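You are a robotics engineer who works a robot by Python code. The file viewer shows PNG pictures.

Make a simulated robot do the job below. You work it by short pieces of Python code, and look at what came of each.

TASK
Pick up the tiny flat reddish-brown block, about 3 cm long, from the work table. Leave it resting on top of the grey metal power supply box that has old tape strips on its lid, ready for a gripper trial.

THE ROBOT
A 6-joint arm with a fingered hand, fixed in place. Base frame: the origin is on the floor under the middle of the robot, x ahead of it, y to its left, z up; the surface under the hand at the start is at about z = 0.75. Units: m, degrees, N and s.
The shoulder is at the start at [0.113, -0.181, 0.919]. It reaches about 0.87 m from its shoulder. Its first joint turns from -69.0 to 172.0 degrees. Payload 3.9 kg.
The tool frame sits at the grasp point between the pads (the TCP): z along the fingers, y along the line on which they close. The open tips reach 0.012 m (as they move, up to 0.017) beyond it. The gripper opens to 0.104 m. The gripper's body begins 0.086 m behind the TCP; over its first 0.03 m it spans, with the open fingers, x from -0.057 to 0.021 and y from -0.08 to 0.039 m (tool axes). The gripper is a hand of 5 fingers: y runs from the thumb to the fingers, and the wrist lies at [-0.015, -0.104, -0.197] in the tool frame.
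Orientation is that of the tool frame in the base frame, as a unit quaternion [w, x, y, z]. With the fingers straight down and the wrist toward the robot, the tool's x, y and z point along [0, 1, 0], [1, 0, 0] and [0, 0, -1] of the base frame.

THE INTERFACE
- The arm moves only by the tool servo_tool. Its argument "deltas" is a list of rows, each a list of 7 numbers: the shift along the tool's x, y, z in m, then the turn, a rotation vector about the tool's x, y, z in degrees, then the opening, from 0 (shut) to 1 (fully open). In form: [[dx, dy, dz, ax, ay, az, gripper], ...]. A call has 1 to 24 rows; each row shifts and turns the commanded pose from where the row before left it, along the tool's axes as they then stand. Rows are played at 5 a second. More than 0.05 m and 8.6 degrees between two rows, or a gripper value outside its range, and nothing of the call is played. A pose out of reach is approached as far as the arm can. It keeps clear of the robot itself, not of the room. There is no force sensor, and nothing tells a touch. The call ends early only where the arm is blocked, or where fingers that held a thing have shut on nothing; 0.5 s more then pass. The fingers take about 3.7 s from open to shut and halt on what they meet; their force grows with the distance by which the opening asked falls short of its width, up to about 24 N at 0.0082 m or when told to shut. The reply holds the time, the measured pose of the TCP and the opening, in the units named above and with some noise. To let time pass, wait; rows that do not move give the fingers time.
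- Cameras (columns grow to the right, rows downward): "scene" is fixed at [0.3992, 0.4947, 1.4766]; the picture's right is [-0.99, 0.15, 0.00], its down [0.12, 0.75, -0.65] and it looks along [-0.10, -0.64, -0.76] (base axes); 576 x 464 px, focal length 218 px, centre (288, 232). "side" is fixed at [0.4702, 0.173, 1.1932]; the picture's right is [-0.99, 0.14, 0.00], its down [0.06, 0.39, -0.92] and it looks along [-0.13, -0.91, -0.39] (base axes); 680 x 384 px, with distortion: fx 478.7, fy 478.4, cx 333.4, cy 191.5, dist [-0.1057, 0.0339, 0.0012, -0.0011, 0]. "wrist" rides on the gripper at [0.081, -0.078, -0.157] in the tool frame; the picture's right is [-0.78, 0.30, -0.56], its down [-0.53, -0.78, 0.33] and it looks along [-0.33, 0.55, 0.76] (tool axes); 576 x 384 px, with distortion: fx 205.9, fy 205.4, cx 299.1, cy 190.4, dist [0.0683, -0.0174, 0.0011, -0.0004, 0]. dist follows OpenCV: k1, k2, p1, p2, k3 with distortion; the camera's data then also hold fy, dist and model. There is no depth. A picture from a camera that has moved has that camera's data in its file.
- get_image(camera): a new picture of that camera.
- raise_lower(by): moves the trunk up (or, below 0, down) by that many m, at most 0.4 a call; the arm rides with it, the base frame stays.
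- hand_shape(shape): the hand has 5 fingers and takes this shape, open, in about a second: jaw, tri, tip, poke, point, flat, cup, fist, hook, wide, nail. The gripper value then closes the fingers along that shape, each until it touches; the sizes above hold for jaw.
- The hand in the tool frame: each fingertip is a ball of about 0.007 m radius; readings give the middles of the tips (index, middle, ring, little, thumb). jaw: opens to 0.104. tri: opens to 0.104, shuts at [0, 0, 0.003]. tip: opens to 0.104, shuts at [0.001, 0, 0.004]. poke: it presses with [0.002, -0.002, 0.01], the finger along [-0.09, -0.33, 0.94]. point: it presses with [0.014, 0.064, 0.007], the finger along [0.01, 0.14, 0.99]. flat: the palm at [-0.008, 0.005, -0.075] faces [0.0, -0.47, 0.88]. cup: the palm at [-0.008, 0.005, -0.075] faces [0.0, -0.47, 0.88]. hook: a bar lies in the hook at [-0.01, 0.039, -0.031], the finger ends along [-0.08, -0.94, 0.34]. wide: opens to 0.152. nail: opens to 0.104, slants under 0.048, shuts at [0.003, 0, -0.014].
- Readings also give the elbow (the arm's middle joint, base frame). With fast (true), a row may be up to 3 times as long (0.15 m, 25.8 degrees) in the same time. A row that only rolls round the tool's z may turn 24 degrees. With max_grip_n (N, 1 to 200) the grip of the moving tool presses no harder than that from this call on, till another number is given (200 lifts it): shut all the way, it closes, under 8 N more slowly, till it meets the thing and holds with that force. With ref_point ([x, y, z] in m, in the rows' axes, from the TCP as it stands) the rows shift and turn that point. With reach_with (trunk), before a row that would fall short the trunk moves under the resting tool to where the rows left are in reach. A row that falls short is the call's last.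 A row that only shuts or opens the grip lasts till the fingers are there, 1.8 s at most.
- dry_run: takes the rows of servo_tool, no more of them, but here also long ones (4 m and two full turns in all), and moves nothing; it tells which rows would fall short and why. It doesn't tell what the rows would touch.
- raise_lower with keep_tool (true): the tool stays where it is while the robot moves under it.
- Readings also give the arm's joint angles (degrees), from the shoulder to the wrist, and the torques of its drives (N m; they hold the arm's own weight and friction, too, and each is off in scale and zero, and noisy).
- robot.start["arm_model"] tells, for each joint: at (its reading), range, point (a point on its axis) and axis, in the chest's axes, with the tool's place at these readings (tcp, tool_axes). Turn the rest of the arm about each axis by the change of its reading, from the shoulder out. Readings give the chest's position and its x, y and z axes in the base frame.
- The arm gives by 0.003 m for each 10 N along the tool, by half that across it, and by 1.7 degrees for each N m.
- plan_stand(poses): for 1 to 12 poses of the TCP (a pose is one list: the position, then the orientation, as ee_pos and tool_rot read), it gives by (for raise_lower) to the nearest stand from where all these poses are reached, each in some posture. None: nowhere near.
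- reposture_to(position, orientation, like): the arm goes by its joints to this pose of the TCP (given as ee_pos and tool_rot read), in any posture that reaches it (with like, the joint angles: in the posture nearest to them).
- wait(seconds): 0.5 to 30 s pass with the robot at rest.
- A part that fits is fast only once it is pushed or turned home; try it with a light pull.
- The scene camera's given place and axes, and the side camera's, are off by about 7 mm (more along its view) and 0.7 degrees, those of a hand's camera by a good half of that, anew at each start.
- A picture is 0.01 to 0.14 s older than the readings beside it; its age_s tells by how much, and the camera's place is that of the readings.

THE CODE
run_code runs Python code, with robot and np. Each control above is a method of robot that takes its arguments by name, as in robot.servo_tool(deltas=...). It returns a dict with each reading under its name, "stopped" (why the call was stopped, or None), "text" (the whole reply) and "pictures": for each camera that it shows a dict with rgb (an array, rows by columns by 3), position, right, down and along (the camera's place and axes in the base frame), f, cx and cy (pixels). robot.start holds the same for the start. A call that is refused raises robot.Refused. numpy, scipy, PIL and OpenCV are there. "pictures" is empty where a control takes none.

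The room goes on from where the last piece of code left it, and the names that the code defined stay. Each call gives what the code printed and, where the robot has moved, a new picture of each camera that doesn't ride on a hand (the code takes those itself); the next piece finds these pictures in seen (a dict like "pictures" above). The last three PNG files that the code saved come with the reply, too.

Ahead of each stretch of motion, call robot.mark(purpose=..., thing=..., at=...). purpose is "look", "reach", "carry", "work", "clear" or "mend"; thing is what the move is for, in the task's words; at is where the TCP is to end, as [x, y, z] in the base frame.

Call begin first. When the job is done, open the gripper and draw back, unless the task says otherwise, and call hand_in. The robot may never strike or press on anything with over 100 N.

Request:
begin()

```text
The code runs in /workdir/runs/start0.
time_s: 0.0
ee_pos: [0.2568, -0.3602, 1.0356]
tool_rot: [0.0, 0.707, 0.708, 0.0]
finger_gap: 0.1035
shape: jaw
fingertips: [[0.006, 0.0578, 0.0024], [-0.0107, 0.0596, 0.0033], [-0.0284, 0.0588, -0.0002], [-0.0426, 0.057, -0.0194], [-0.0005, -0.0585, 0.0032]]
joint angles: [94.3, 122.0, 0.0, 129.4, 134.5, -98.8, 32.8]
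joint torques: [-2.38, 3.51, -0.26, -4.7, -1.0, 0.62, -0.03]
elbow: [-0.0425, -0.4639, 1.006]
trunk travel left (down, up): [-0.06, 0.397]
chest position: [0.0772, -0.0041, 0.9341]
chest axes: [[0.9175, 0.0016, -0.3978], [-0.0002, 1.0, 0.0036], [0.3978, -0.0032, 0.9175]]
at 0 s; pictures: scene, side
```

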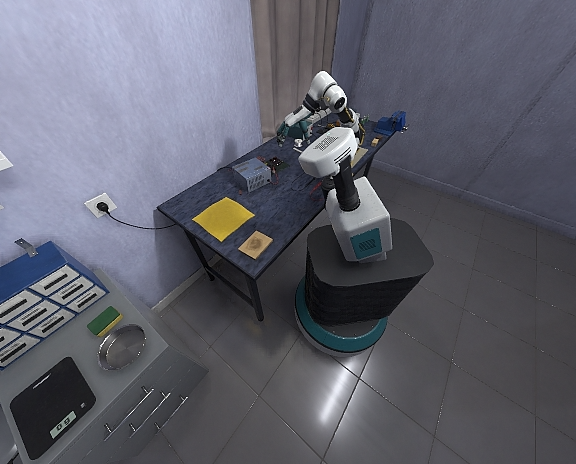

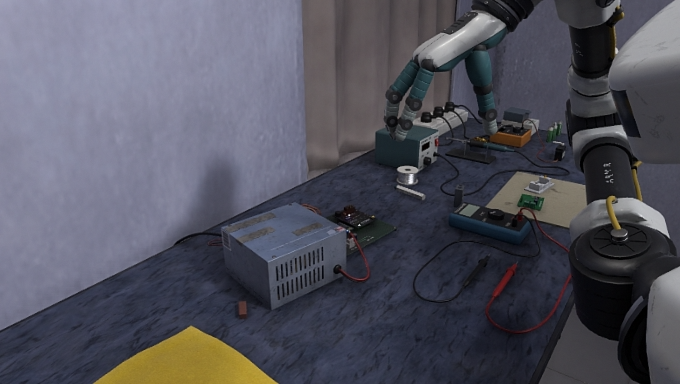

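```python
from PIL import Image
import cv2
print(robot.start.keys())
print(robot.start['arm_model'])
P={}
for c in ['scene','side','wrist']:
    r=robot.get_image(camera=c)
    P[c]=r['pictures'][c]
    print(c,{k:v for k,v in P[c].items() if k!='rgb'})
def sv(a,name,box=None,s=2):
    im=Image.fromarray(a)
    if box: im=im.crop(box)
    im=im.resize((int(im.width*s),int(im.height*s)),Image.BICUBIC); im.save(name)
sv(P['side']['rgb'],'a.png',(180,170,420,350),5)
sv(P['scene']['rgb'],'b.png',(190,120,340,250),7)
sv(P['wrist']['rgb'],'c.png',None,2)
```

```text
dict_keys(['stopped', 'text', 'time_s', 'ee_pos', 'tool_rot', 'finger_gap', 'shape', 'fingertips', 'joint angles', 'joint torques', 'elbow', 'trunk travel left (down, up)', 'chest position', 'chest axes', 'pictures', 'arm_model'])
{'at': [94.25, 121.99, 0.0, 129.36, 134.48, -98.78, 32.82], 'range': [[-66.0, 170.0], [-23.0, 147.0], [0.0, 0.0], [2.0, 144.0], [-164.0, 164.0], [-115.0, 115.0], [-172.0, 172.0]], 'point': [[0.0383, -0.1083, 0.001], [0.0382, -0.178, 0.0012], [-0.0144, -0.2622, -0.0025], [-0.1393, -0.4584, 0.0187], [-0.1261, -0.4255, 0.1138], [-0.0525, -0.366, 0.307], [-0.0046, -0.3662, 0.2798]], 'axis': [[-0.0014, -1.0, 0.0033], [0.0754, -0.0034, -0.9971], [0.0, 0.0, 0.0], [-0.8449, 0.5308, -0.0657], [0.2775, 0.54, 0.7946], [0.2658, -0.8379, 0.4767], [0.87, -0.0044, -0.4929]], 'slides': [False, False, False, False, False, False, False], 'tcp': [0.1219, -0.3521, 0.1675], 'tool_axes': [[0.0017, 1.0, -0.0061], [0.9173, 0.0009, 0.3982], [0.3982, -0.0062, -0.9173]]}
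scene {'position': array([0.3992, 0.4947, 1.4766]), 'right': array([-0.9881,  0.1537,  0.    ]), 'down': array([ 0.117 ,  0.752 , -0.6487]), 'along': array([-0.0997, -0.641 , -0.7611]), 'f': 217.5, 'cx': 288.0, 'cy': 232.0, 'age_s': 0.076}
side {'position': array([0.4702, 0.173 , 1.1932]), 'right': array([-0.9895,  0.1443,  0.    ]), 'down': array([ 0.0569,  0.3902, -0.919 ]), 'along': array([-0.1326, -0.9093, -0.3943]), 'f': 478.7, 'cx': 333.4, 'cy': 191.5, 'fy': 478.4, 'dist': array([-0.1057,  0.0339,  0.0012, -0.0011,  0.    ]), 'model': 'radial', 'age_s': 0.075}
wrist {'position': array([ 0.1776, -0.2773,  1.1923]), 'right': array([ 0.2966, -0.7761,  0.5566]), 'down': array([-0.7762, -0.5354, -0.3329]), 'along': array([ 0.5563, -0.3332, -0.7612]), 'f': 205.9, 'cx': 299.1, 'cy': 190.4, 'fy': 205.4, 'dist': array([ 0.0683, -0.0174,  0.0011, -0.0004,  0.    ]), 'model': 'radial', 'age_s': 0.025}
at 0 s; pictures: a.png, b.png, c.png
```

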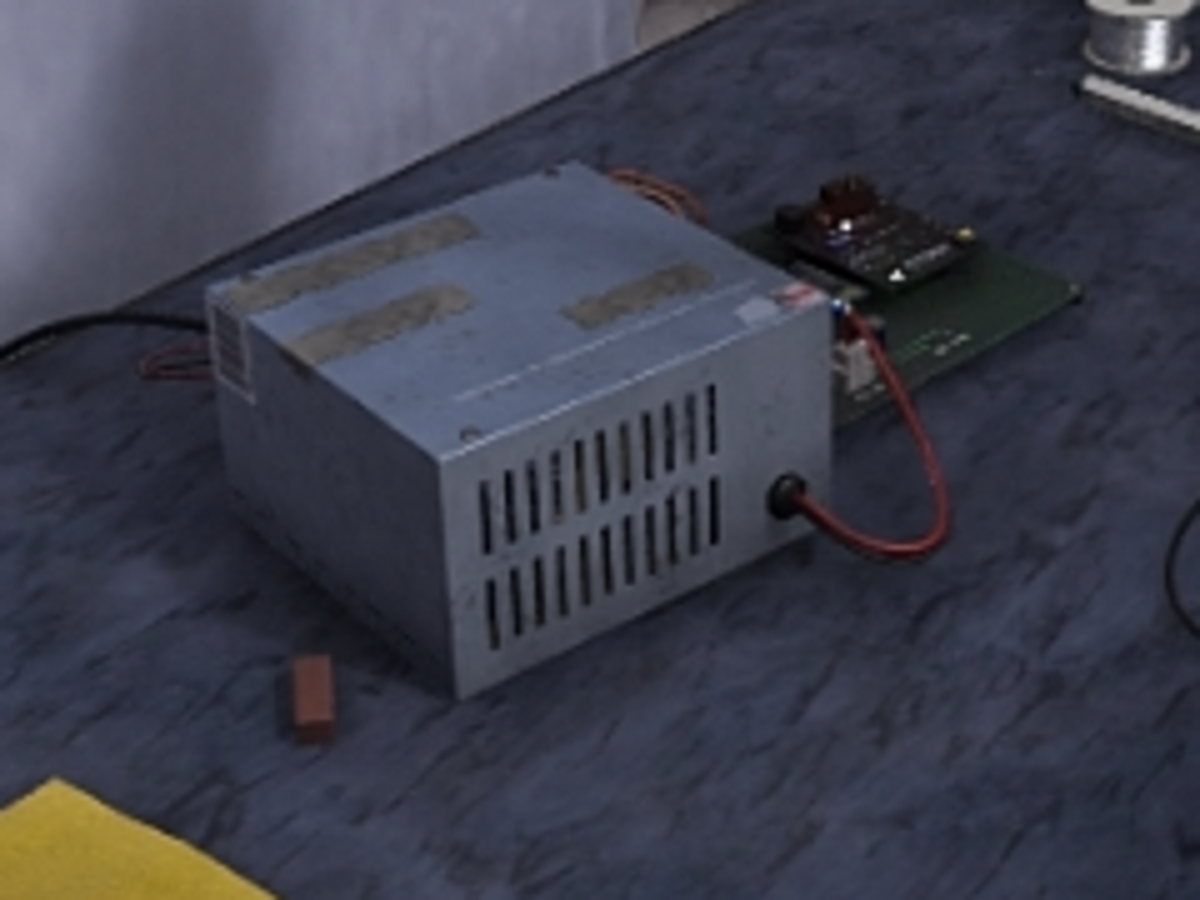

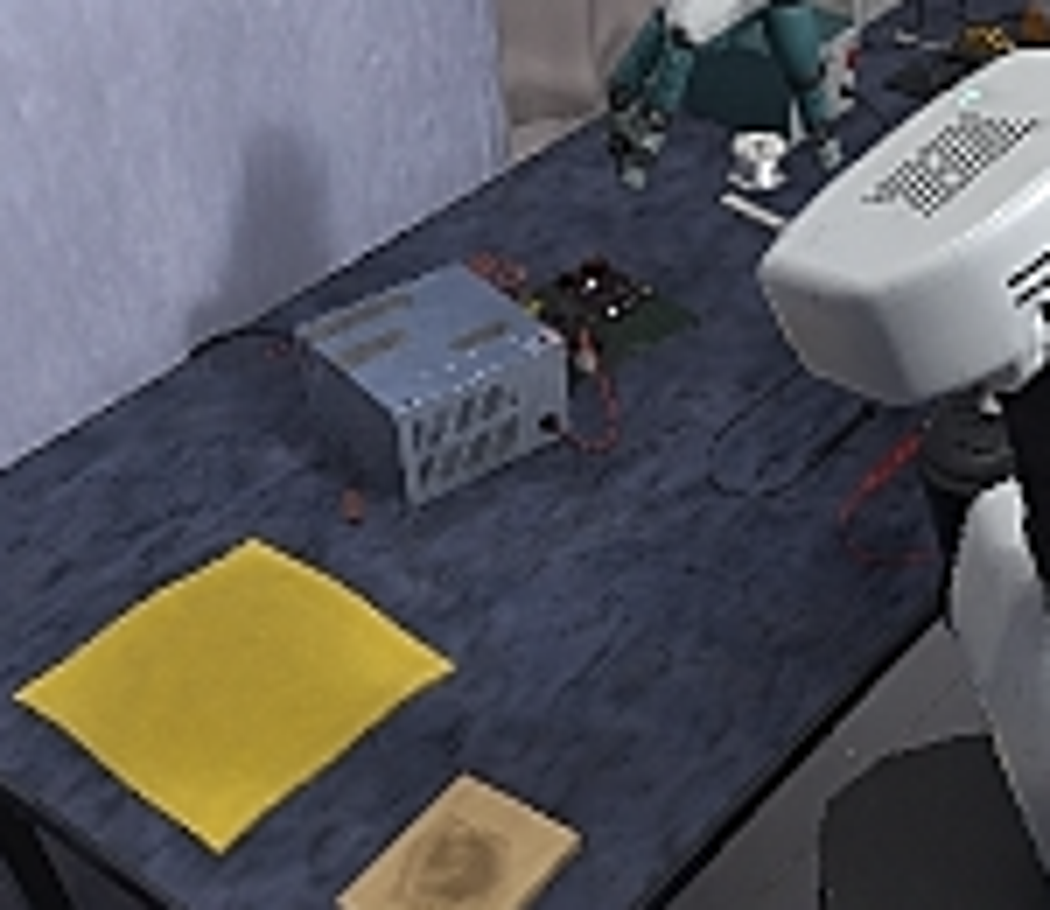

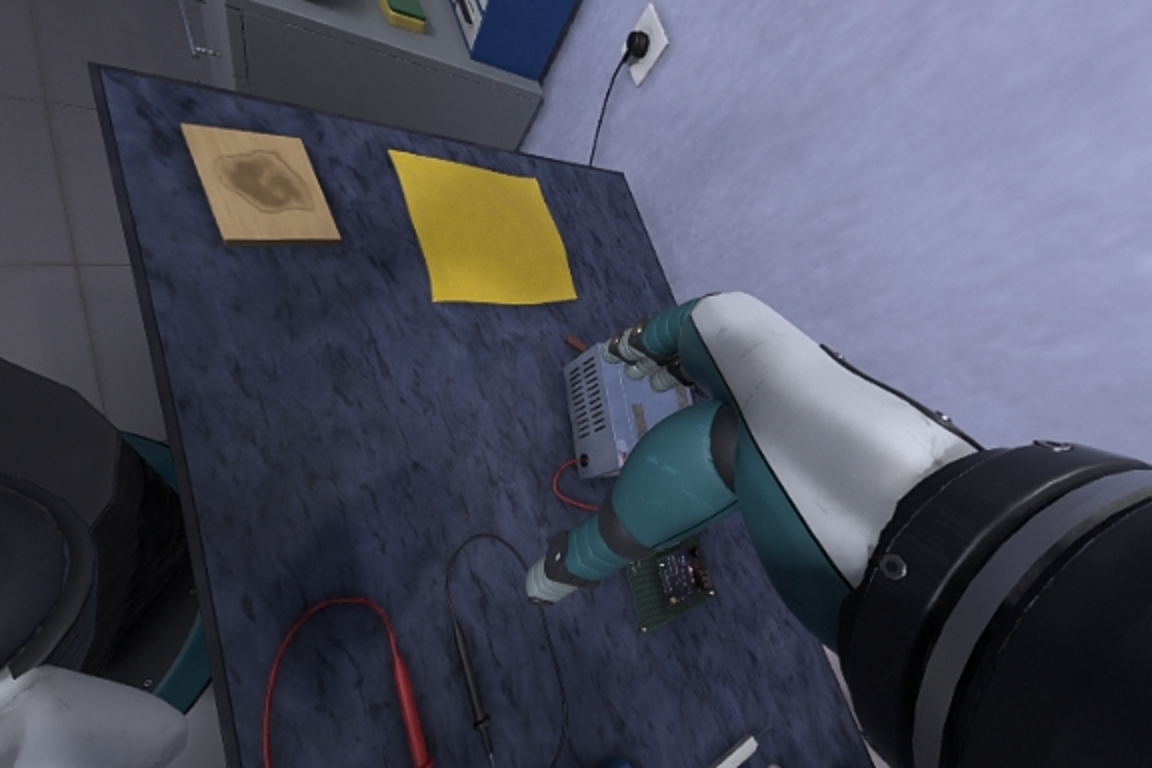

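```python
def avg(c,n=8):
    ps=[robot.get_image(camera=c)['pictures'][c] for i in range(n)]
    p=dict(ps[-1]); p['rgb']=np.mean([q['rgb'].astype(float) for q in ps],0).round().astype(np.uint8)
    for k in ['position','right','down','along']: p[k]=np.mean([q[k] for q in ps],0)
    return p
for c in P: P[c]=avg(c)
def KD(p):
    return np.array([[p['f'],0,p['cx']],[0,p.get('fy',p['f']),p['cy']],[0,0,1.]]),np.array(p.get('dist',np.zeros(5)),float)
def ray(p,uv):
    K,D=KD(p)
    x,y=cv2.undistortPointsIter(np.array([[uv]],float),K,D,None,None,(3,100,1e-9))[0,0]
    d=x*p['right']+y*p['down']+p['along']; return np.array(p['position']),d/np.linalg.norm(d)
def onz(p,uv,z):
    o,d=ray(p,uv); return o+d*(z-o[2])/d[2]
def proj(p,X):
    K,D=KD(p); X=np.atleast_2d(X)-p['position']
    Y=np.c_[X@p['right'],X@p['down'],X@p['along']]
    return cv2.projectPoints(Y,np.zeros(3),np.zeros(3),K,D)[0][:,0]
def tri(obs):
    A=np.zeros((3,3));b=np.zeros(3)
    for p,uv in obs:
        o,d=ray(p,uv);M=np.eye(3)-np.outer(d,d);A+=M;b+=M@o
    X=np.linalg.solve(A,b)
    return X.round(4),[(proj(p,X)[0]-uv).round(1) for p,uv in obs]
def gam(a,g=0.6): return (255*(a/255.)**g).astype(np.uint8)
sv(gam(P['side']['rgb']),'a.png',(220,285,280,330),18)
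sv(gam(P['wrist']['rgb']),'c.png',(260,140,370,260),9)
S=lambda x,y:(180+x/5-.5,170+y/5-.5)
C=lambda x,y:(190+x/7-.5,120+y/7-.5)
W=lambda x,y:(x/2-.5,y/2-.5)
s,c,w=P['side'],P['scene'],P['wrist']
print('cloth corner',tri([(s,S(55,778)),(c,C(253,538)),(w,W(577,299))]))
print('cloth corner2',tri([(c,C(457,667)),(w,W(433,302))]))
print('cloth corner3',tri([(c,C(220,855)),(w,W(388,150))]))
print('block',tri([(s,S(314,692)),(c,C(352,503)),(w,W(576,344))]))
print('box top near',tri([(s,S(442,462)),(c,C(398,415)),(w,W(599,344))]))
print('box bottom near',tri([(s,S(458,700)),(c,C(411,507)),(w,W(564,367))]))
print('box bottom r',tri([(s,S(832,522)),(c,C(568,432)),(w,W(581,478))]))
print('pcb',tri([(s,S(1082,293)),(c,C(699,320)),(w,W(641,632))]))
for n,uv in dict(near=(442,462),right=(832,297),far=(575,162),left=(207,288)).items():
    print(n,onz(s,S(*uv),0.836))
```

```text
cloth corner (array([ 0.5855, -0.3841,  0.764 ]), [array([ 4. , -2.5]), array([-1.5,  0.3]), array([-1. ,  0.5])])
cloth corner2 (array([ 0.4459, -0.2384,  0.7628]), [array([-1. , -0.6]), array([-2.3,  1.2])])
cloth corner3 (array([ 0.5931, -0.1022,  0.761 ]), [array([-0.8, -0.5]), array([-1.6,  0.7])])
block (array([ 0.5145, -0.4095,  0.7672]), [array([ 3.3, -2. ]), array([-1.4,  0.2]), array([-1.1,  0.7])])
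box top near (array([ 0.4725, -0.4103,  0.841 ]), [array([ 3.8, -1.8]), array([-1.9, -0.2]), array([-2. ,  1.3])])
box bottom near (array([ 0.4738, -0.4082,  0.7611]), [array([ 2.8, -2. ]), array([-1.6, -0.1]), array([-1.8,  1.2])])
box bottom r (array([ 0.351 , -0.4844,  0.7609]), [array([ 1.5, -0.9]), array([-1.7, -0.5]), array([-2.6,  2. ])])
pcb (array([ 0.2293, -0.6166,  0.7655]), [array([2.1, 0.4]), array([-1.9, -0.7]), array([-2.3,  2.9])])
near [ 0.47804207 -0.4143821   0.836     ]
right [ 0.35219291 -0.49745681  0.836     ]
far [ 0.42629538 -0.61381401  0.836     ]
left [ 0.55155644 -0.5323006   0.836     ]
at 0 s; pictures: a.png, c.png
```

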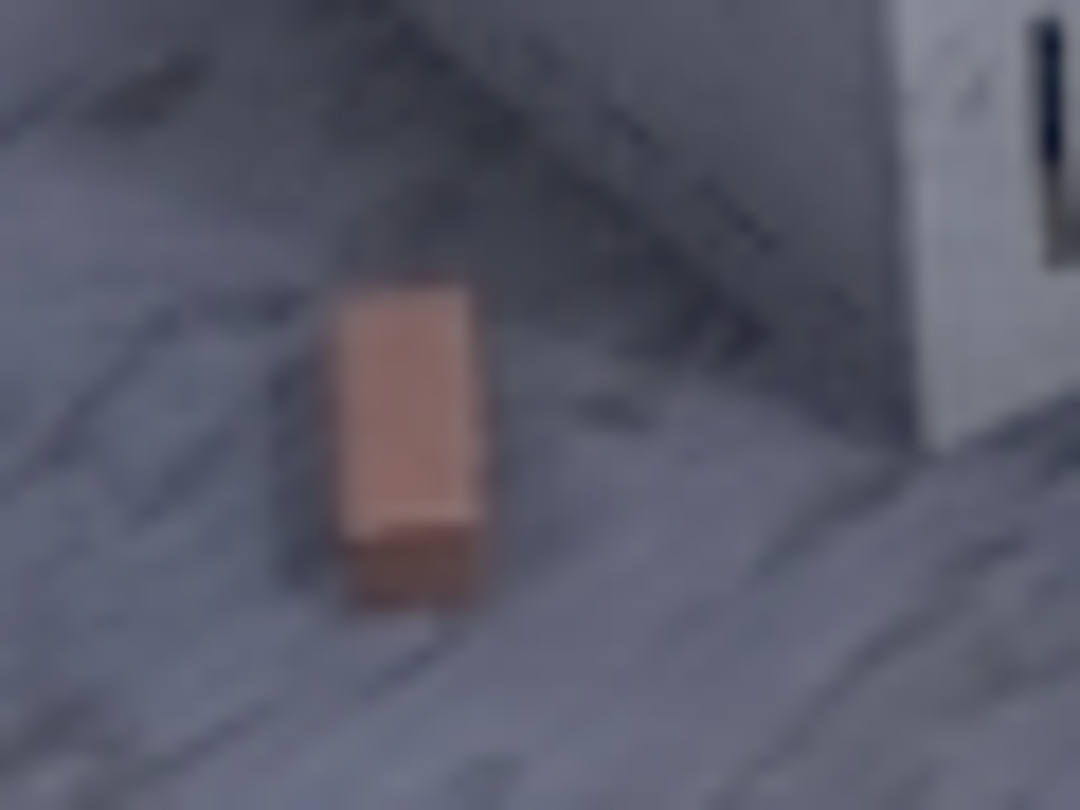

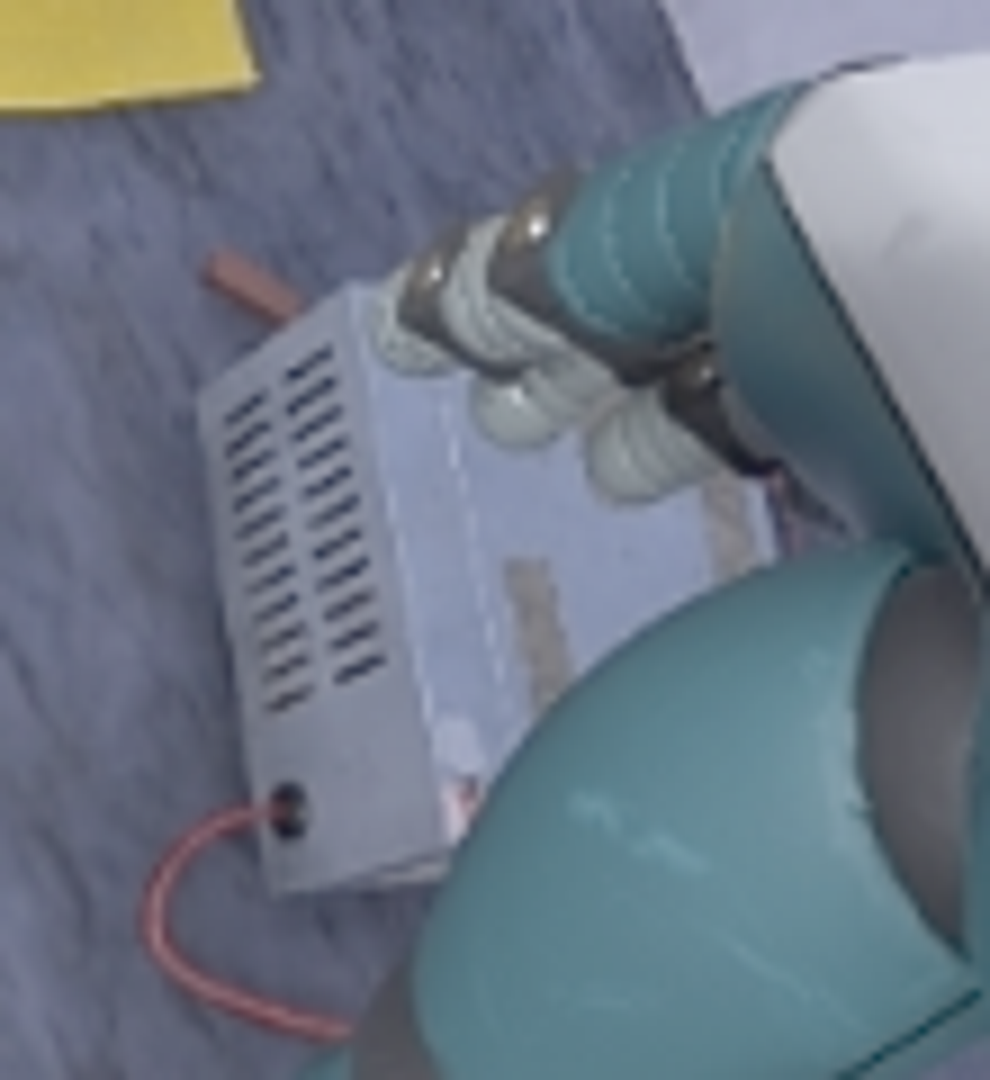

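```python
Z=lambda x,y:(220+x/18-.5,285+y/18-.5)
for zt in [0.75,0.76]:
    b=[onz(s,Z(*u),zt) for u in [(350,612),(482,600)]]
    print('bottom',np.round(b,4))
    for h in [0.007,0.008,0.009,0.01]:
        t=np.array([onz(s,Z(*u),zt+h) for u in [(335,295),(470,287),(485,520),(345,532)]])
        print(h,t.round(4).tolist(),t.mean(0).round(4),np.linalg.norm(t[0]-t[3]),np.linalg.norm(t[2]-t[3]))
    print('box base',onz(s,Z(928,460),zt),onz(s,S(228,500),zt),onz(s,S(832,522),zt))
    print('box top',[onz(s,S(*u),zt+0.086).round(4) for u in [(442,462),(832,297),(575,162),(207,288)]])
    print('table far edge',onz(s,(0,331),zt),onz(s,(300,183),zt),'near edge',onz(s,(537,383),zt),onz(s,(572,305),zt))
sv(gam(P['side']['rgb'],.7),'a.png',None,2)
sv(gam(P['scene']['rgb'],.7),'b.png',(140,50,450,330),4)
```

```text
bottom [[ 0.5254 -0.4035  0.75  ]
 [ 0.5148 -0.4037  0.75  ]]
0.007 [[0.5271, -0.4375, 0.757], [0.5158, -0.4371, 0.757], [0.514, -0.405, 0.757], [0.5253, -0.4049, 0.757]] [ 0.5205 -0.4211  0.757 ] 0.032627585680602304 0.011248037223398044
0.008 [[0.527, -0.4361, 0.758], [0.5157, -0.4357, 0.758], [0.5139, -0.4037, 0.758], [0.5251, -0.4036, 0.758]] [ 0.5204 -0.4197  0.758 ] 0.03255278608023395 0.011222250801519588
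0.009 [[0.5269, -0.4347, 0.759], [0.5156, -0.4343, 0.759], [0.5138, -0.4023, 0.759], [0.525, -0.4022, 0.759]] [ 0.5203 -0.4184  0.759 ] 0.03247798647986582 0.011196464379641242
0.01 [[0.5267, -0.4333, 0.76], [0.5155, -0.4329, 0.76], [0.5137, -0.401, 0.76], [0.5249, -0.4009, 0.76]] [ 0.5202 -0.417   0.76  ] 0.0324031868794977 0.011170677957762564
box base [ 0.47825105 -0.41746506  0.75      ] [ 0.55324382 -0.54091791  0.75      ] [ 0.35101114 -0.49871034  0.75      ]
box top [array([ 0.478 , -0.4144,  0.836 ]), array([ 0.3522, -0.4975,  0.836 ]), array([ 0.4263, -0.6138,  0.836 ]), array([ 0.5516, -0.5323,  0.836 ])]
table far edge [ 0.87031797 -0.41419905  0.75      ] [ 0.39451056 -0.91320482  0.75      ] near edge [ 0.15833012 -0.2183911   0.75      ] [ 0.02042429 -0.35653207  0.75      ]
bottom [[ 0.5242 -0.3905  0.76  ]
 [ 0.5138 -0.3907  0.76  ]]
0.007 [[0.5258, -0.4235, 0.767], [0.5148, -0.4231, 0.767], [0.513, -0.3917, 0.767], [0.524, -0.3916, 0.767]] [ 0.5194 -0.4075  0.767 ] 0.03187958967692047 0.010990173004613154
0.008 [[0.5257, -0.4221, 0.768], [0.5147, -0.4217, 0.768], [0.5129, -0.3904, 0.768], [0.5239, -0.3903, 0.768]] [ 0.5193 -0.4061  0.768 ] 0.03180479007655223 0.0109643865827347
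0.009 [[0.5255, -0.4207, 0.769], [0.5146, -0.4203, 0.769], [0.5128, -0.3891, 0.769], [0.5237, -0.389, 0.769]] [ 0.5192 -0.4048  0.769 ] 0.031729990476183995 0.010938600160856245
0.01 [[0.5254, -0.4193, 0.77], [0.5145, -0.4189, 0.77], [0.5127, -0.3878, 0.77], [0.5236, -0.3877, 0.77]] [ 0.519  -0.4034  0.77  ] 0.031655190875815864 0.010912813738977678
box base [ 0.4780694  -0.40414229  0.76      ] [ 0.55137009 -0.52480965  0.76      ] [ 0.35370042 -0.48355442  0.76      ]
box top [array([ 0.4778, -0.3979,  0.846 ]), array([ 0.3555, -0.4787,  0.846 ]), array([ 0.4275, -0.5918,  0.846 ]), array([ 0.5493, -0.5126,  0.846 ])]
table far edge [ 0.86129004 -0.40094997  0.76      ] [ 0.39621836 -0.88869659  0.76      ] near edge [ 0.1653669  -0.20956008  0.76      ] [ 0.03057266 -0.34458415  0.76      ]
at 0 s; pictures: a.png, b.png
```

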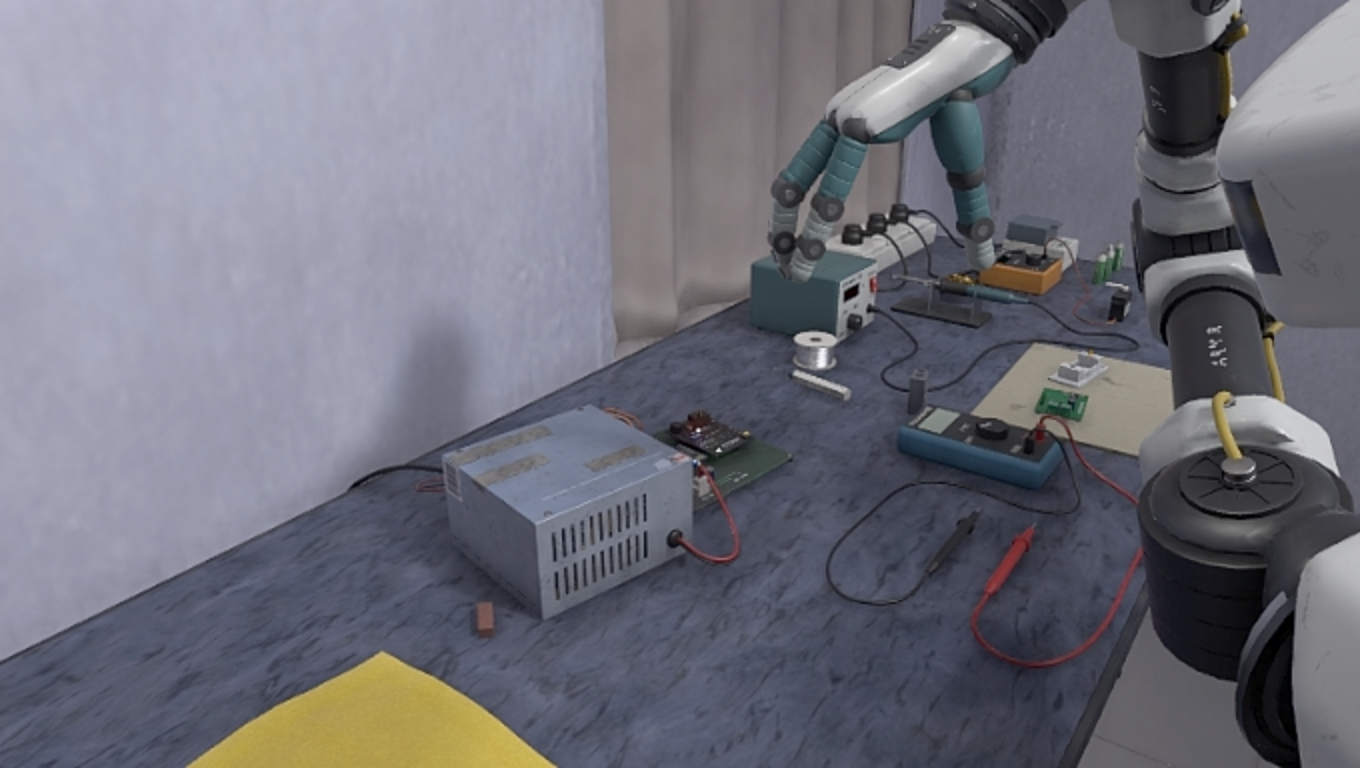

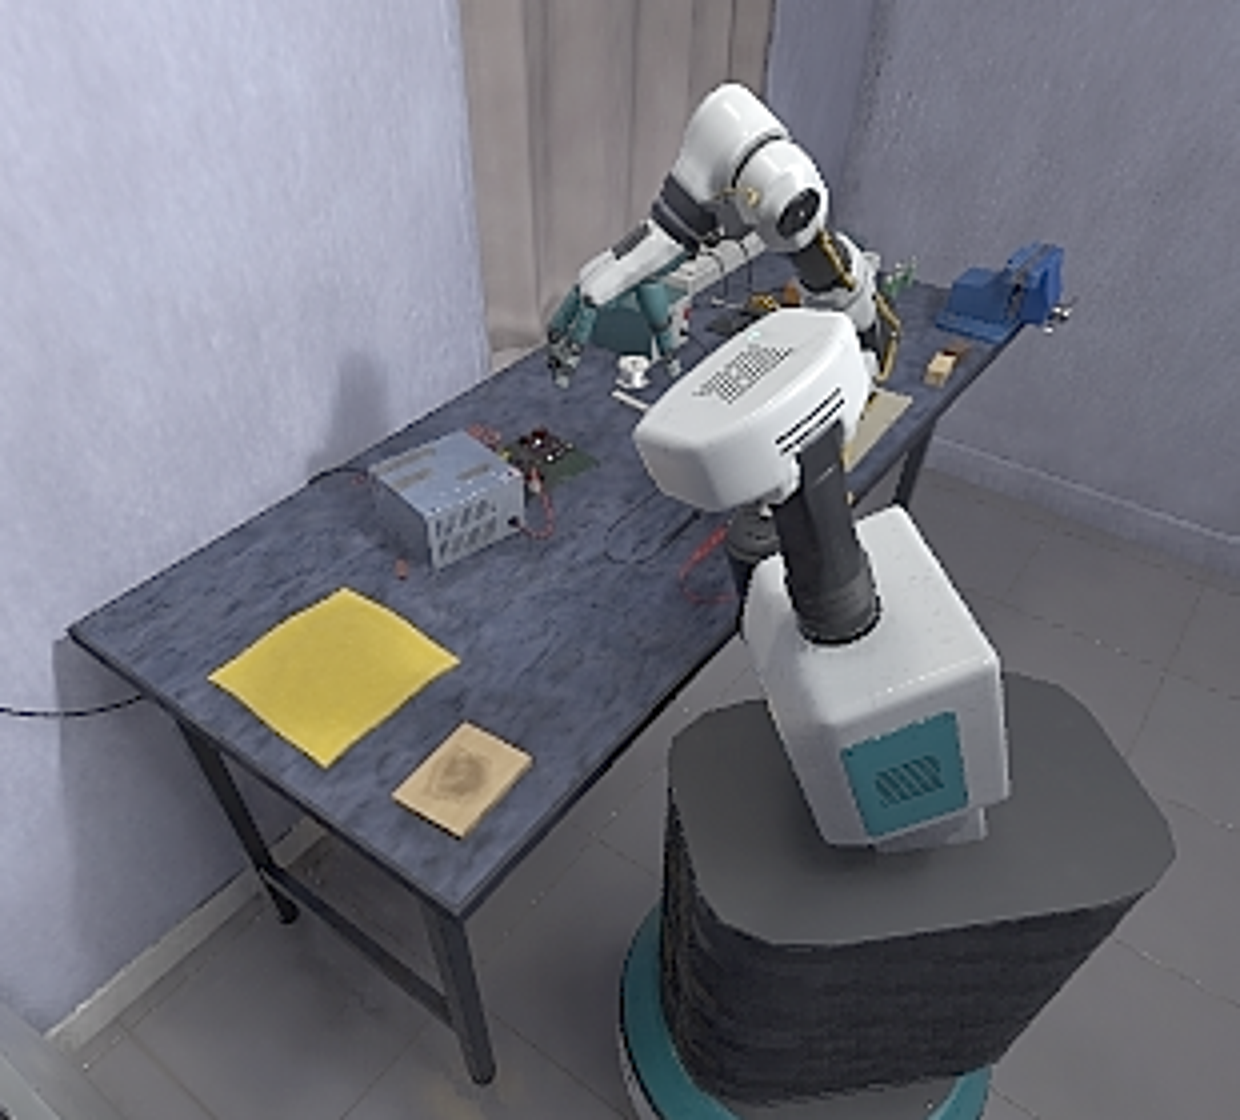

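```python
from scipy.spatial.transform import Rotation as Rot, Slerp
def q2R(q): return Rot.from_quat([q[1],q[2],q[3],q[0]]).as_matrix()
def R2q(R):
    q=Rot.from_matrix(R).as_quat(); return [q[3],q[0],q[1],q[2]]
R0=np.array([[0,1,0],[1,0,0],[0,0,-1.]]).T
def ori(yaw,lean):
    return Rot.from_euler('z',yaw,degrees=True).as_matrix()@Rot.from_euler('x',-lean,degrees=True).as_matrix()@R0
def mkrows(p,R,poses):
    rows=[]
    for p2,R2,g in poses:
        rows.append([*map(float,R.T@(p2-p)),*map(float,Rot.from_matrix(R.T@R2).as_rotvec(degrees=True)),float(g)]); p,R=p2,R2
    return rows
def bez(pts,t):
    pts=[np.array(x,float) for x in pts]
    while len(pts)>1: pts=[a+(b-a)*t for a,b in zip(pts,pts[1:])]
    return pts[0]
def path(pts,Ra,Rb,ga,gb,n):
    sl=Slerp([0,1],Rot.from_matrix([Ra,Rb])); out=[]
    for i in range(1,n+1):
        u=i/n; t=u*u*(3-2*u)
        out.append((bez(pts,t),sl(t).as_matrix(),ga+(gb-ga)*min(1,u*1.1)))
    return out
def show(r):
    for k in ['stopped','time_s','ee_pos','tool_rot','finger_gap','fingertips','joint angles','joint torques','elbow']: print(k,r.get(k))
cp=np.array(robot.start['ee_pos']); cR=q2R(robot.start['tool_rot'])
Rg=ori(2,22); print(Rg.round(3))
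G=np.array([0.517,-0.412,0.755]); pre=G-0.115*Rg[:,2]; print(pre)
poses=path([cp,[0.47,-0.345,1.0],pre],cR,Rg,1,0.25,16)
rows=mkrows(cp,cR,poses+[(G,Rg,.25),(pre,Rg,.25),(np.array([0.452,-0.51,0.87]),Rg,.25),(np.array([0.452,-0.51,0.83]),Rg,.25)])
print(robot.dry_run(deltas=rows)['text'])
sv(gam(P['scene']['rgb'],.8),'b.png',(355,105,415,165),14)
print(onz(c,(374,145),.76),onz(c,(380,136),.76))
```

```text
[[-0.032  0.999  0.013]
 [ 0.927  0.035 -0.374]
 [-0.375  0.    -0.927]]
[ 0.51549654 -0.36894648  0.86162614]
would fall short: row 19, 20 (row 19: the arm can't take that pose from this posture; short by 0.099 m and 0.0 degrees; the last pose is in reach with the trunk moved by 0.2 m; with reach_with the robot looks for a place from which the rows are in reach)
fingertips at the last pose, as now bent (base frame): [[0.509, -0.501, 0.827], [0.51, -0.517, 0.833], [0.511, -0.532, 0.843], [0.509, -0.538, 0.866], [0.392, -0.51, 0.83]]
[-0.3682243  -0.76390952  0.76      ] [-0.46006137 -0.87563515  0.76      ]
at 0 s; pictures: scene, side, b.png
```

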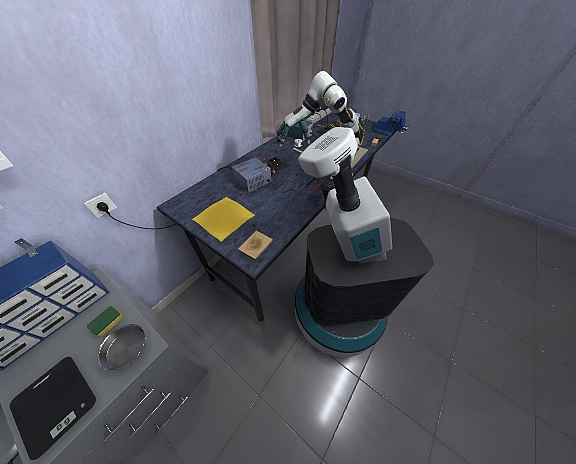

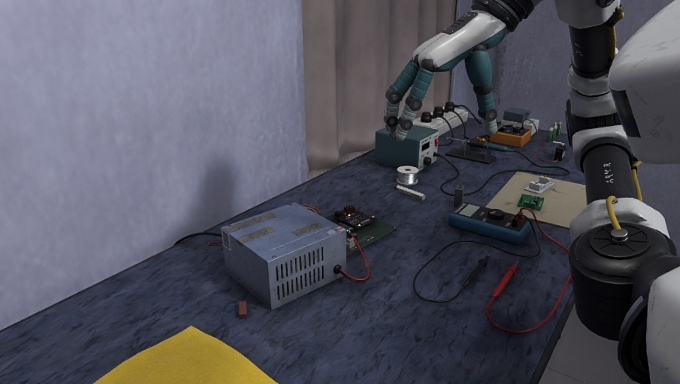

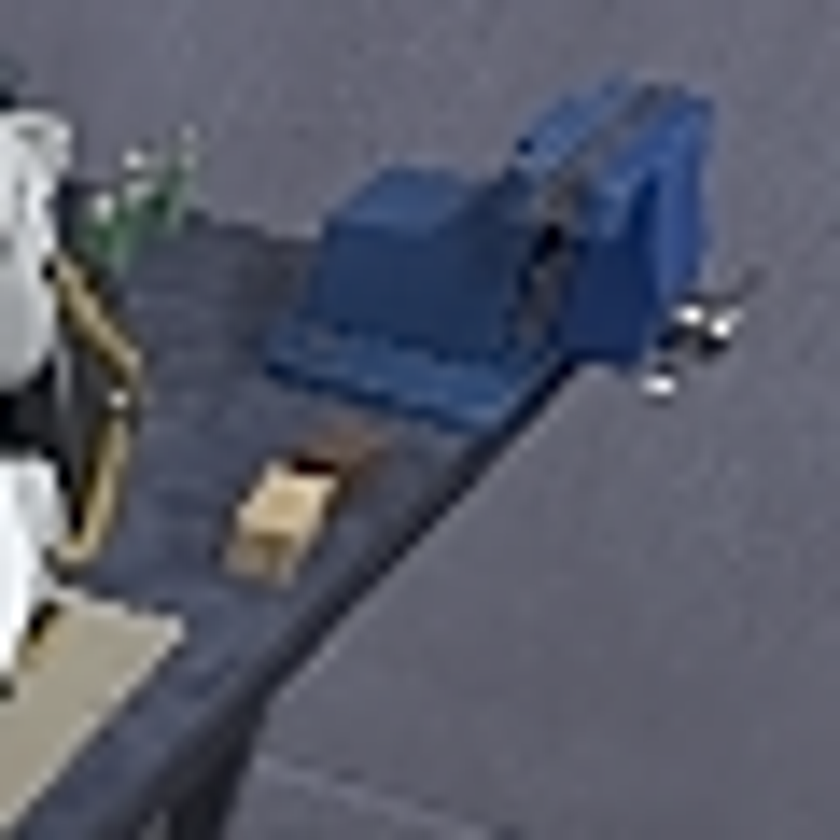

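```python
from scipy.optimize import least_squares
am=robot.start['arm_model']
chp=np.array(robot.start['chest position']); chR=np.array(robot.start['chest axes']).T
def fk(q,chp=chp,chR=chR):
    R=np.eye(3);t=np.zeros(3);pts=[]
    for i in range(7):
        a=np.array(am['axis'][i]);p=np.array(am['point'][i])
        pts.append(chp+chR@(R@p+t))
        Ri=Rot.from_rotvec(a*(q[i]-am['at'][i]),degrees=True).as_matrix()
        t=t+R@(p-Ri@p);R=R@Ri
    return chp+chR@(R@am['tcp']+t),chR@R@np.array(am['tool_axes']).T,np.array(pts)
def ik(p,R,q0,**k):
    def f(q):
        a,b,_=fk(q,**k);return np.r_[(a-p)*10,Rot.from_matrix(b.T@R).as_rotvec(),q[2]]
    r=least_squares(f,q0);return r.x,r.cost
print(am['range'])
q=np.array(am['at'])
for p_,R_,g_ in poses[::3]+[(G,Rg,0)]:
    q,e=ik(p_,R_,q);print(p_.round(3),q.round(0),round(e,6),fk(q)[2][3].round(3),fk(q)[2][5].round(3))
qg=q
for lean in [0,10,15,20,25]:
    q,e=ik(G,ori(2,lean),qg);print('grasp',lean,q.round(0),fk(q)[2][3].round(3))
for lean in [0,15,22]:
  for yaw in [2,-20,-40]:
    q,e=ik(np.array([0.452,-0.50,0.84]),ori(yaw,lean),qg);print('place',lean,yaw,q.round(0),round(e,6),fk(q)[2][3].round(3))
```

```text
[[-66.0, 170.0], [-23.0, 147.0], [0.0, 0.0], [2.0, 144.0], [-164.0, 164.0], [-115.0, 115.0], [-172.0, 172.0]]
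[ 0.262 -0.36   1.035] [  95.  118.   -0.  130.  132. -102.   35.] 0.0 [-0.024 -0.475  0.995] [ 0.157 -0.374  1.232]
[ 0.319 -0.356  1.022] [ 82. 123.  -0. 132. 126. -88.  32.] 0.0 [-0.024 -0.46   1.039] [ 0.215 -0.36   1.22 ]
[ 0.402 -0.354  0.99 ] [ 61. 131.   0. 133. 116. -67.  32.] 0.0 [ 0.005 -0.433  1.11 ] [ 0.298 -0.34   1.187]
[ 0.47  -0.358  0.939] [ 43. 132.   0. 135.  99. -56.  40.] 0.0 [ 0.065 -0.428  1.138] [ 0.364 -0.324  1.133]
[ 0.506 -0.365  0.886] [ 31. 127.   0. 136.  80. -56.  50.] 0.0 [ 0.114 -0.445  1.123] [ 0.399 -0.315  1.077]
[ 0.515 -0.369  0.862] [ 26. 125.   0. 136.  71. -57.  53.] 0.0 [ 0.132 -0.454  1.109] [ 0.409 -0.313  1.05 ]
[ 0.517 -0.412  0.755] [ 23.  85.   0. 135.  46. -79.  38.] 0.0 [ 0.142 -0.512  0.888] [ 0.411 -0.356  0.944]
grasp 0 [ 32.  85.  -0. 124.  72. -75.  33.] [ 0.147 -0.512  0.893]
grasp 10 [ 31.  80.  -0. 129.  58. -82.  34.] [ 0.15  -0.508  0.864]
grasp 15 [ 30.  77.  -0. 132.  52. -84.  33.] [ 0.151 -0.505  0.849]
grasp 20 [ 29.  74.   0. 134.  46. -87.  31.] [ 0.152 -0.501  0.834]
grasp 25 [ 18.  92.   0. 136.  44. -75.  43.] [ 0.144 -0.513  0.927]
place 0 2 [ 48.  91.  -0. 105.  94. -95.  13.] 0.058735 [ 0.138 -0.513  0.937]
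place 0 -20 [  49.   86.   -0.  115.   76. -104.   41.] 0.05392 [ 0.149 -0.512  0.912]
place 0 -40 [  48.   81.   -0.  122.   62. -114.   61.] 0.0297 [ 0.161 -0.509  0.886]
place 15 2 [  49.   86.    0.  118.   75. -102.   18.] 0.055695 [ 0.151 -0.512  0.909]
place 15 -20 [  48.   79.   -0.  124.   58. -113.   38.] 0.022851 [ 0.165 -0.507  0.876]
place 15 -40 [  47.   76.   -0.  126.   49. -120.   54.] 0.002226 [ 0.173 -0.503  0.856]
place 22 2 [  48.   82.   -0.  123.   64. -107.   18.] 0.050629 [ 0.16  -0.51   0.889]
place 22 -20 [  47.   75.   -0.  127.   49. -116.   35.] 0.011943 [ 0.173 -0.502  0.855]
place 22 -40 [  54.   60.    0.  125.   28. -130.   35.] 0.0 [ 0.224 -0.467  0.79 ]
at 0 s; pictures: none, as the robot has not moved
```

```python
def pose(p,R): return [*map(float,p),*map(float,R2q(R))]
base=[pose(pre,Rg),pose(G,Rg),pose(G+[0,0,.13],Rg)]
print(robot.plan_stand(poses=base)['text'])
for y in [-0.47,-0.49,-0.51,-0.54]:
  for yaw in [2,-20,-35]:
    pl=np.array([0.46,y,0.84])
    print(y,yaw,robot.plan_stand(poses=base+[pose(pl,ori(yaw,22)),pose(pl+[0,0,.04],ori(yaw,22))])['text'])
```

```text
by: 0.0
-0.47 2 by: 0.2
-0.47 -20 by: 0.1
-0.47 -35 by: 0.0
-0.49 2 by: 0.2
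-0.49 -20 by: 0.1
-0.49 -35 by: 0.0
-0.51 2 by: 0.2
-0.51 -20 by: 0.2
-0.51 -35 by: 0.0
-0.54 2 by: 0.3
-0.54 -20 by: 0.2
-0.54 -35 by: 0.1
at 0 s; pictures: scene, side
```

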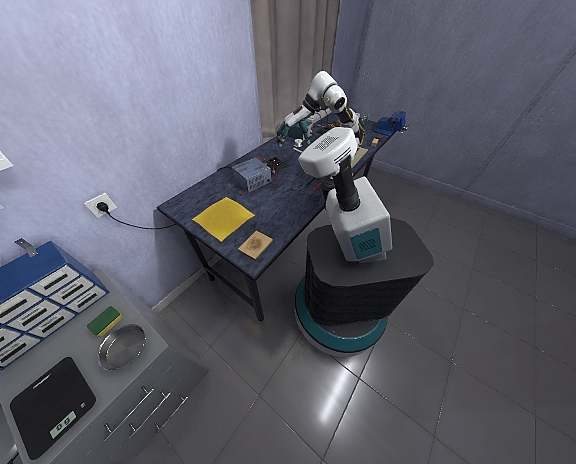

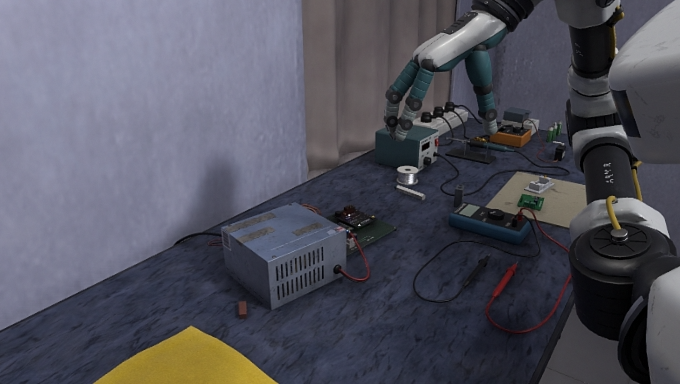

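```python
def smin(q,**k):
    a,b,_=fk(q,**k);J=[]
    for i in [0,1,3,4,5,6]:
        d=np.array(q,float);d[i]+=.01;a2,b2,_=fk(d,**k)
        J.append(np.r_[(a2-a)/0.3,Rot.from_matrix(b2@b.T).as_rotvec()]/np.radians(.01))
    return np.linalg.svd(np.array(J))[1][-1]
qup=np.array([26,125,0,136,71,-57,53.])
for gy in [-0.405,-0.42]:
  for lean in [22,25,28,32,36]:
    Rr=ori(2,lean);Gp=np.array([0.517,gy,0.76])+0.012*Rr[:,2]
    q,e=ik(Gp,Rr,qup);print('grasp',gy,lean,q.round(0),'%.1e'%e,fk(q)[2][3].round(3),round(smin(q),3))
for lean in [22,28]:
  for yaw in [-30,-40,-50,-60,-70]:
    q,e=ik(np.array([0.46,-0.50,0.84]),ori(yaw,lean),qup);print('place',lean,yaw,q.round(0),'%.1e'%e,fk(q)[2][3].round(3),round(smin(q),3))
print('raised (guess of the chest)')
for dz,cx,pit in [(0.2,0.0,0),(0.2,0.077,23),(0.3,0,0),(0.3,0.077,23)]:
    k=dict(chp=np.array([cx,-.004,.934+dz]),chR=Rot.from_euler('y',pit,degrees=True).as_matrix())
    for n,p_,R_ in [('pre',pre,Rg),('G',G,Rg),('pl',np.array([0.455,-0.505,0.84]),ori(-25,22))]:
        q,e=ik(p_,R_,qup-[30,0,0,0,0,0,0],**k);print(dz,cx,n,q.round(0),'%.1e'%e,fk(q,**k)[2][3].round(3),round(smin(q,**k),3))
```

```text
grasp -0.405 22 [ 20.  87.   0. 135.  45. -76.  40.] 6.4e-17 [ 0.142 -0.513  0.9  ] 0.062
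grasp -0.405 25 [ 16.  93.  -0. 136.  43. -73.  45.] 8.9e-21 [ 0.145 -0.513  0.932] 0.094
grasp -0.405 28 [ 13.  97.  -0. 136.  40. -72.  49.] 8.3e-24 [ 0.15  -0.51   0.955] 0.118
grasp -0.405 32 [  9. 102.   0. 137.  37. -72.  53.] 1.4e-25 [ 0.159 -0.506  0.979] 0.142
grasp -0.405 36 [  5. 106.  -0. 138.  34. -72.  57.] 2.0e-26 [ 0.171 -0.499  0.999] 0.162
grasp -0.42 22 [ 28.  74.  -0. 133.  43. -86.  29.] 1.3e-04 [ 0.15  -0.5    0.832] 0.0
grasp -0.42 25 [ 23.  81.   0. 134.  42. -81.  34.] 9.4e-23 [ 0.142 -0.509  0.866] 0.036
grasp -0.42 28 [ 17.  89.  -0. 135.  40. -77.  40.] 5.3e-17 [ 0.142 -0.513  0.91 ] 0.079
grasp -0.42 32 [ 12.  95.  -0. 136.  37. -75.  46.] 3.0e-21 [ 0.148 -0.512  0.943] 0.113
grasp -0.42 36 [  8. 100.   0. 136.  33. -74.  50.] 3.4e-23 [ 0.157 -0.508  0.968] 0.138
place 22 -30 [  46.   74.    0.  127.   45. -117.   42.] 8.5e-04 [ 0.175 -0.501  0.849] 0.0
place 22 -40 [  33.   97.    0.  128.   59. -102.   64.] 2.2e-19 [ 0.136 -0.511  0.962] 0.088
place 22 -50 [ 24. 113.  -0. 126.  70. -94.  79.] 7.8e-29 [ 0.142 -0.488  1.047] 0.159
place 22 -60 [ 18. 123.  -0. 123.  79. -89.  90.] 2.2e-25 [ 0.161 -0.459  1.097] 0.212
place 22 -70 [ 12. 131.  -0. 118.  87. -87.  97.] 2.2e-20 [ 0.184 -0.431  1.127] 0.255
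place 28 -30 [  37.   88.   -0.  130.   50. -107.   49.] 7.5e-19 [ 0.145 -0.513  0.913] 0.057
place 28 -40 [ 25. 109.  -0. 128.  63. -95.  69.] 4.3e-29 [ 0.14  -0.495  1.027] 0.145
place 28 -50 [ 18. 121.   0. 125.  73. -90.  81.] 1.1e-14 [ 0.16  -0.465  1.088] 0.202
place 28 -60 [ 12. 130.  -0. 121.  82. -87.  89.] 1.0e-24 [ 0.184 -0.434  1.124] 0.25
place 28 -70 [  7. 137.   0. 116.  91. -86.  94.] 1.2e-19 [ 0.209 -0.407  1.144] 0.29
raised (guess of the chest)
0.2 0.0 pre [-45. 134.   0. 119.  24. -39.  98.] 8.5e-19 [ 0.221 -0.421  1.276] 0.329
0.2 0.0 G [-65. 134.   0. 102.   2. -33. 119.] 4.4e-24 [ 0.259 -0.419  1.208] 0.299
0.2 0.0 pl [  8.  42.  -0. 110.   8. -91.  23.] 3.8e-26 [ 0.103 -0.404  0.897] 0.229
0.2 0.077 pre [-11. 110.   0. 134.  25. -57.  76.] 2.7e-16 [ 0.2   -0.493  1.198] 0.185
0.2 0.077 G [-33. 115.  -0. 118.   3. -44.  98.] 2.9e-18 [ 0.245 -0.482  1.174] 0.233
0.2 0.077 pl [  6.  73.   0. 125.  23. -89.  54.] 5.7e-03 [ 0.112 -0.498  1.018] 0.0
0.3 0 pre [-64. 140.   0. 107.   6. -38. 121.] 7.8e-27 [ 0.279 -0.394  1.321] 0.36
0.3 0 G [-84. 144.   0.  85. -10. -32. 144.] 5.8e-20 [ 0.307 -0.377  1.235] 0.258
0.3 0 pl [  4.  33.  -0.  99.  -1. -77.  23.] 2.9e-21 [ 0.085 -0.364  0.961] 0.347
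0.3 0.077 pre [-35. 123.  -0. 123.   4. -50. 106.] 1.4e-15 [ 0.281 -0.459  1.293] 0.276
0.3 0.077 G [-56. 132.  -0. 101. -13. -43. 133.] 1.3e-14 [ 0.336 -0.427  1.235] 0.332
0.3 0.077 pl [  4.  52.  -0. 115.   8. -76.  44.] 9.2e-15 [ 0.077 -0.444  1.02 ] 0.158
at 0 s; pictures: none, as the robot has not moved
```

```python
Rg=ori(2,30); G=np.array([0.517,-0.412,0.758]); pre=G-0.095*Rg[:,2]
poses=path([cp,[0.48,-0.345,0.99],pre],cR,Rg,1,0.27,17)
rows=mkrows(cp,cR,poses)
t=robot.dry_run(deltas=rows)['text'];print(t)
assert 'fall short' not in t or 'no row' in t or 'none' in t.lower()
robot.mark(purpose='reach',thing='tiny flat reddish-brown block',at=pre.tolist())
r=robot.hand_shape(shape='nail');show(r)
r=robot.servo_tool(deltas=rows);show(r)
cp,cR=pre.copy(),Rg.copy();print(cp,R2q(cR))
w1=avg('wrist');s1=avg('side');c1=avg('scene');r1=r
sv(gam(w1['rgb'],.8),'a.png',None,2)
sv(gam(s1['rgb'],.7),'b.png',(160,110,440,350),4)
```

```text
every row is in reach
fingertips at the last pose, as now bent (base frame): [[0.572, -0.357, 0.837], [0.574, -0.372, 0.845], [0.574, -0.385, 0.857], [0.573, -0.388, 0.88], [0.456, -0.365, 0.841]]
stopped None
time_s 0.9
ee_pos [0.2569, -0.3601, 1.0358]
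tool_rot [-0.001, 0.707, 0.707, 0.0]
finger_gap 0.1034
fingertips [[0.0015, 0.0571, 0.0035], [-0.0093, -0.004, -0.0423], [-0.0243, -0.0085, -0.0502], [-0.0367, -0.0079, -0.056], [-0.0005, -0.0585, 0.0032]]
joint angles [94.0, 122.3, 0.0, 129.3, 134.6, -98.5, 32.7]
joint torques [-2.6, 3.76, -0.38, -4.61, -1.01, 0.59, -0.04]
elbow [-0.0446, -0.463, 1.0057]
stopped None
time_s 4.8
ee_pos [0.516, -0.3631, 0.84]
tool_rot [0.183, 0.672, 0.694, -0.183]
finger_gap 0.0263
fingertips [[0.0027, 0.0175, -0.015], [-0.0088, -0.0035, -0.0491], [-0.0255, -0.0071, -0.056], [-0.0369, -0.0082, -0.0634], [0.0012, -0.0206, -0.0157]]
joint angles [20.1, 130.1, 0.0, 140.4, 60.7, -59.1, 62.4]
joint torques [7.44, 9.66, -0.36, -4.09, -1.07, -0.17, 0.03]
elbow [0.1573, -0.4324, 1.1276]
[ 0.51534227 -0.36452894  0.84027241] [np.float64(0.1861788402278876), np.float64(0.6709884604742247), np.float64(0.694828891024725), np.float64(-0.1797908161146708)]
at 5 s; pictures: scene, side, a.png, b.png
```

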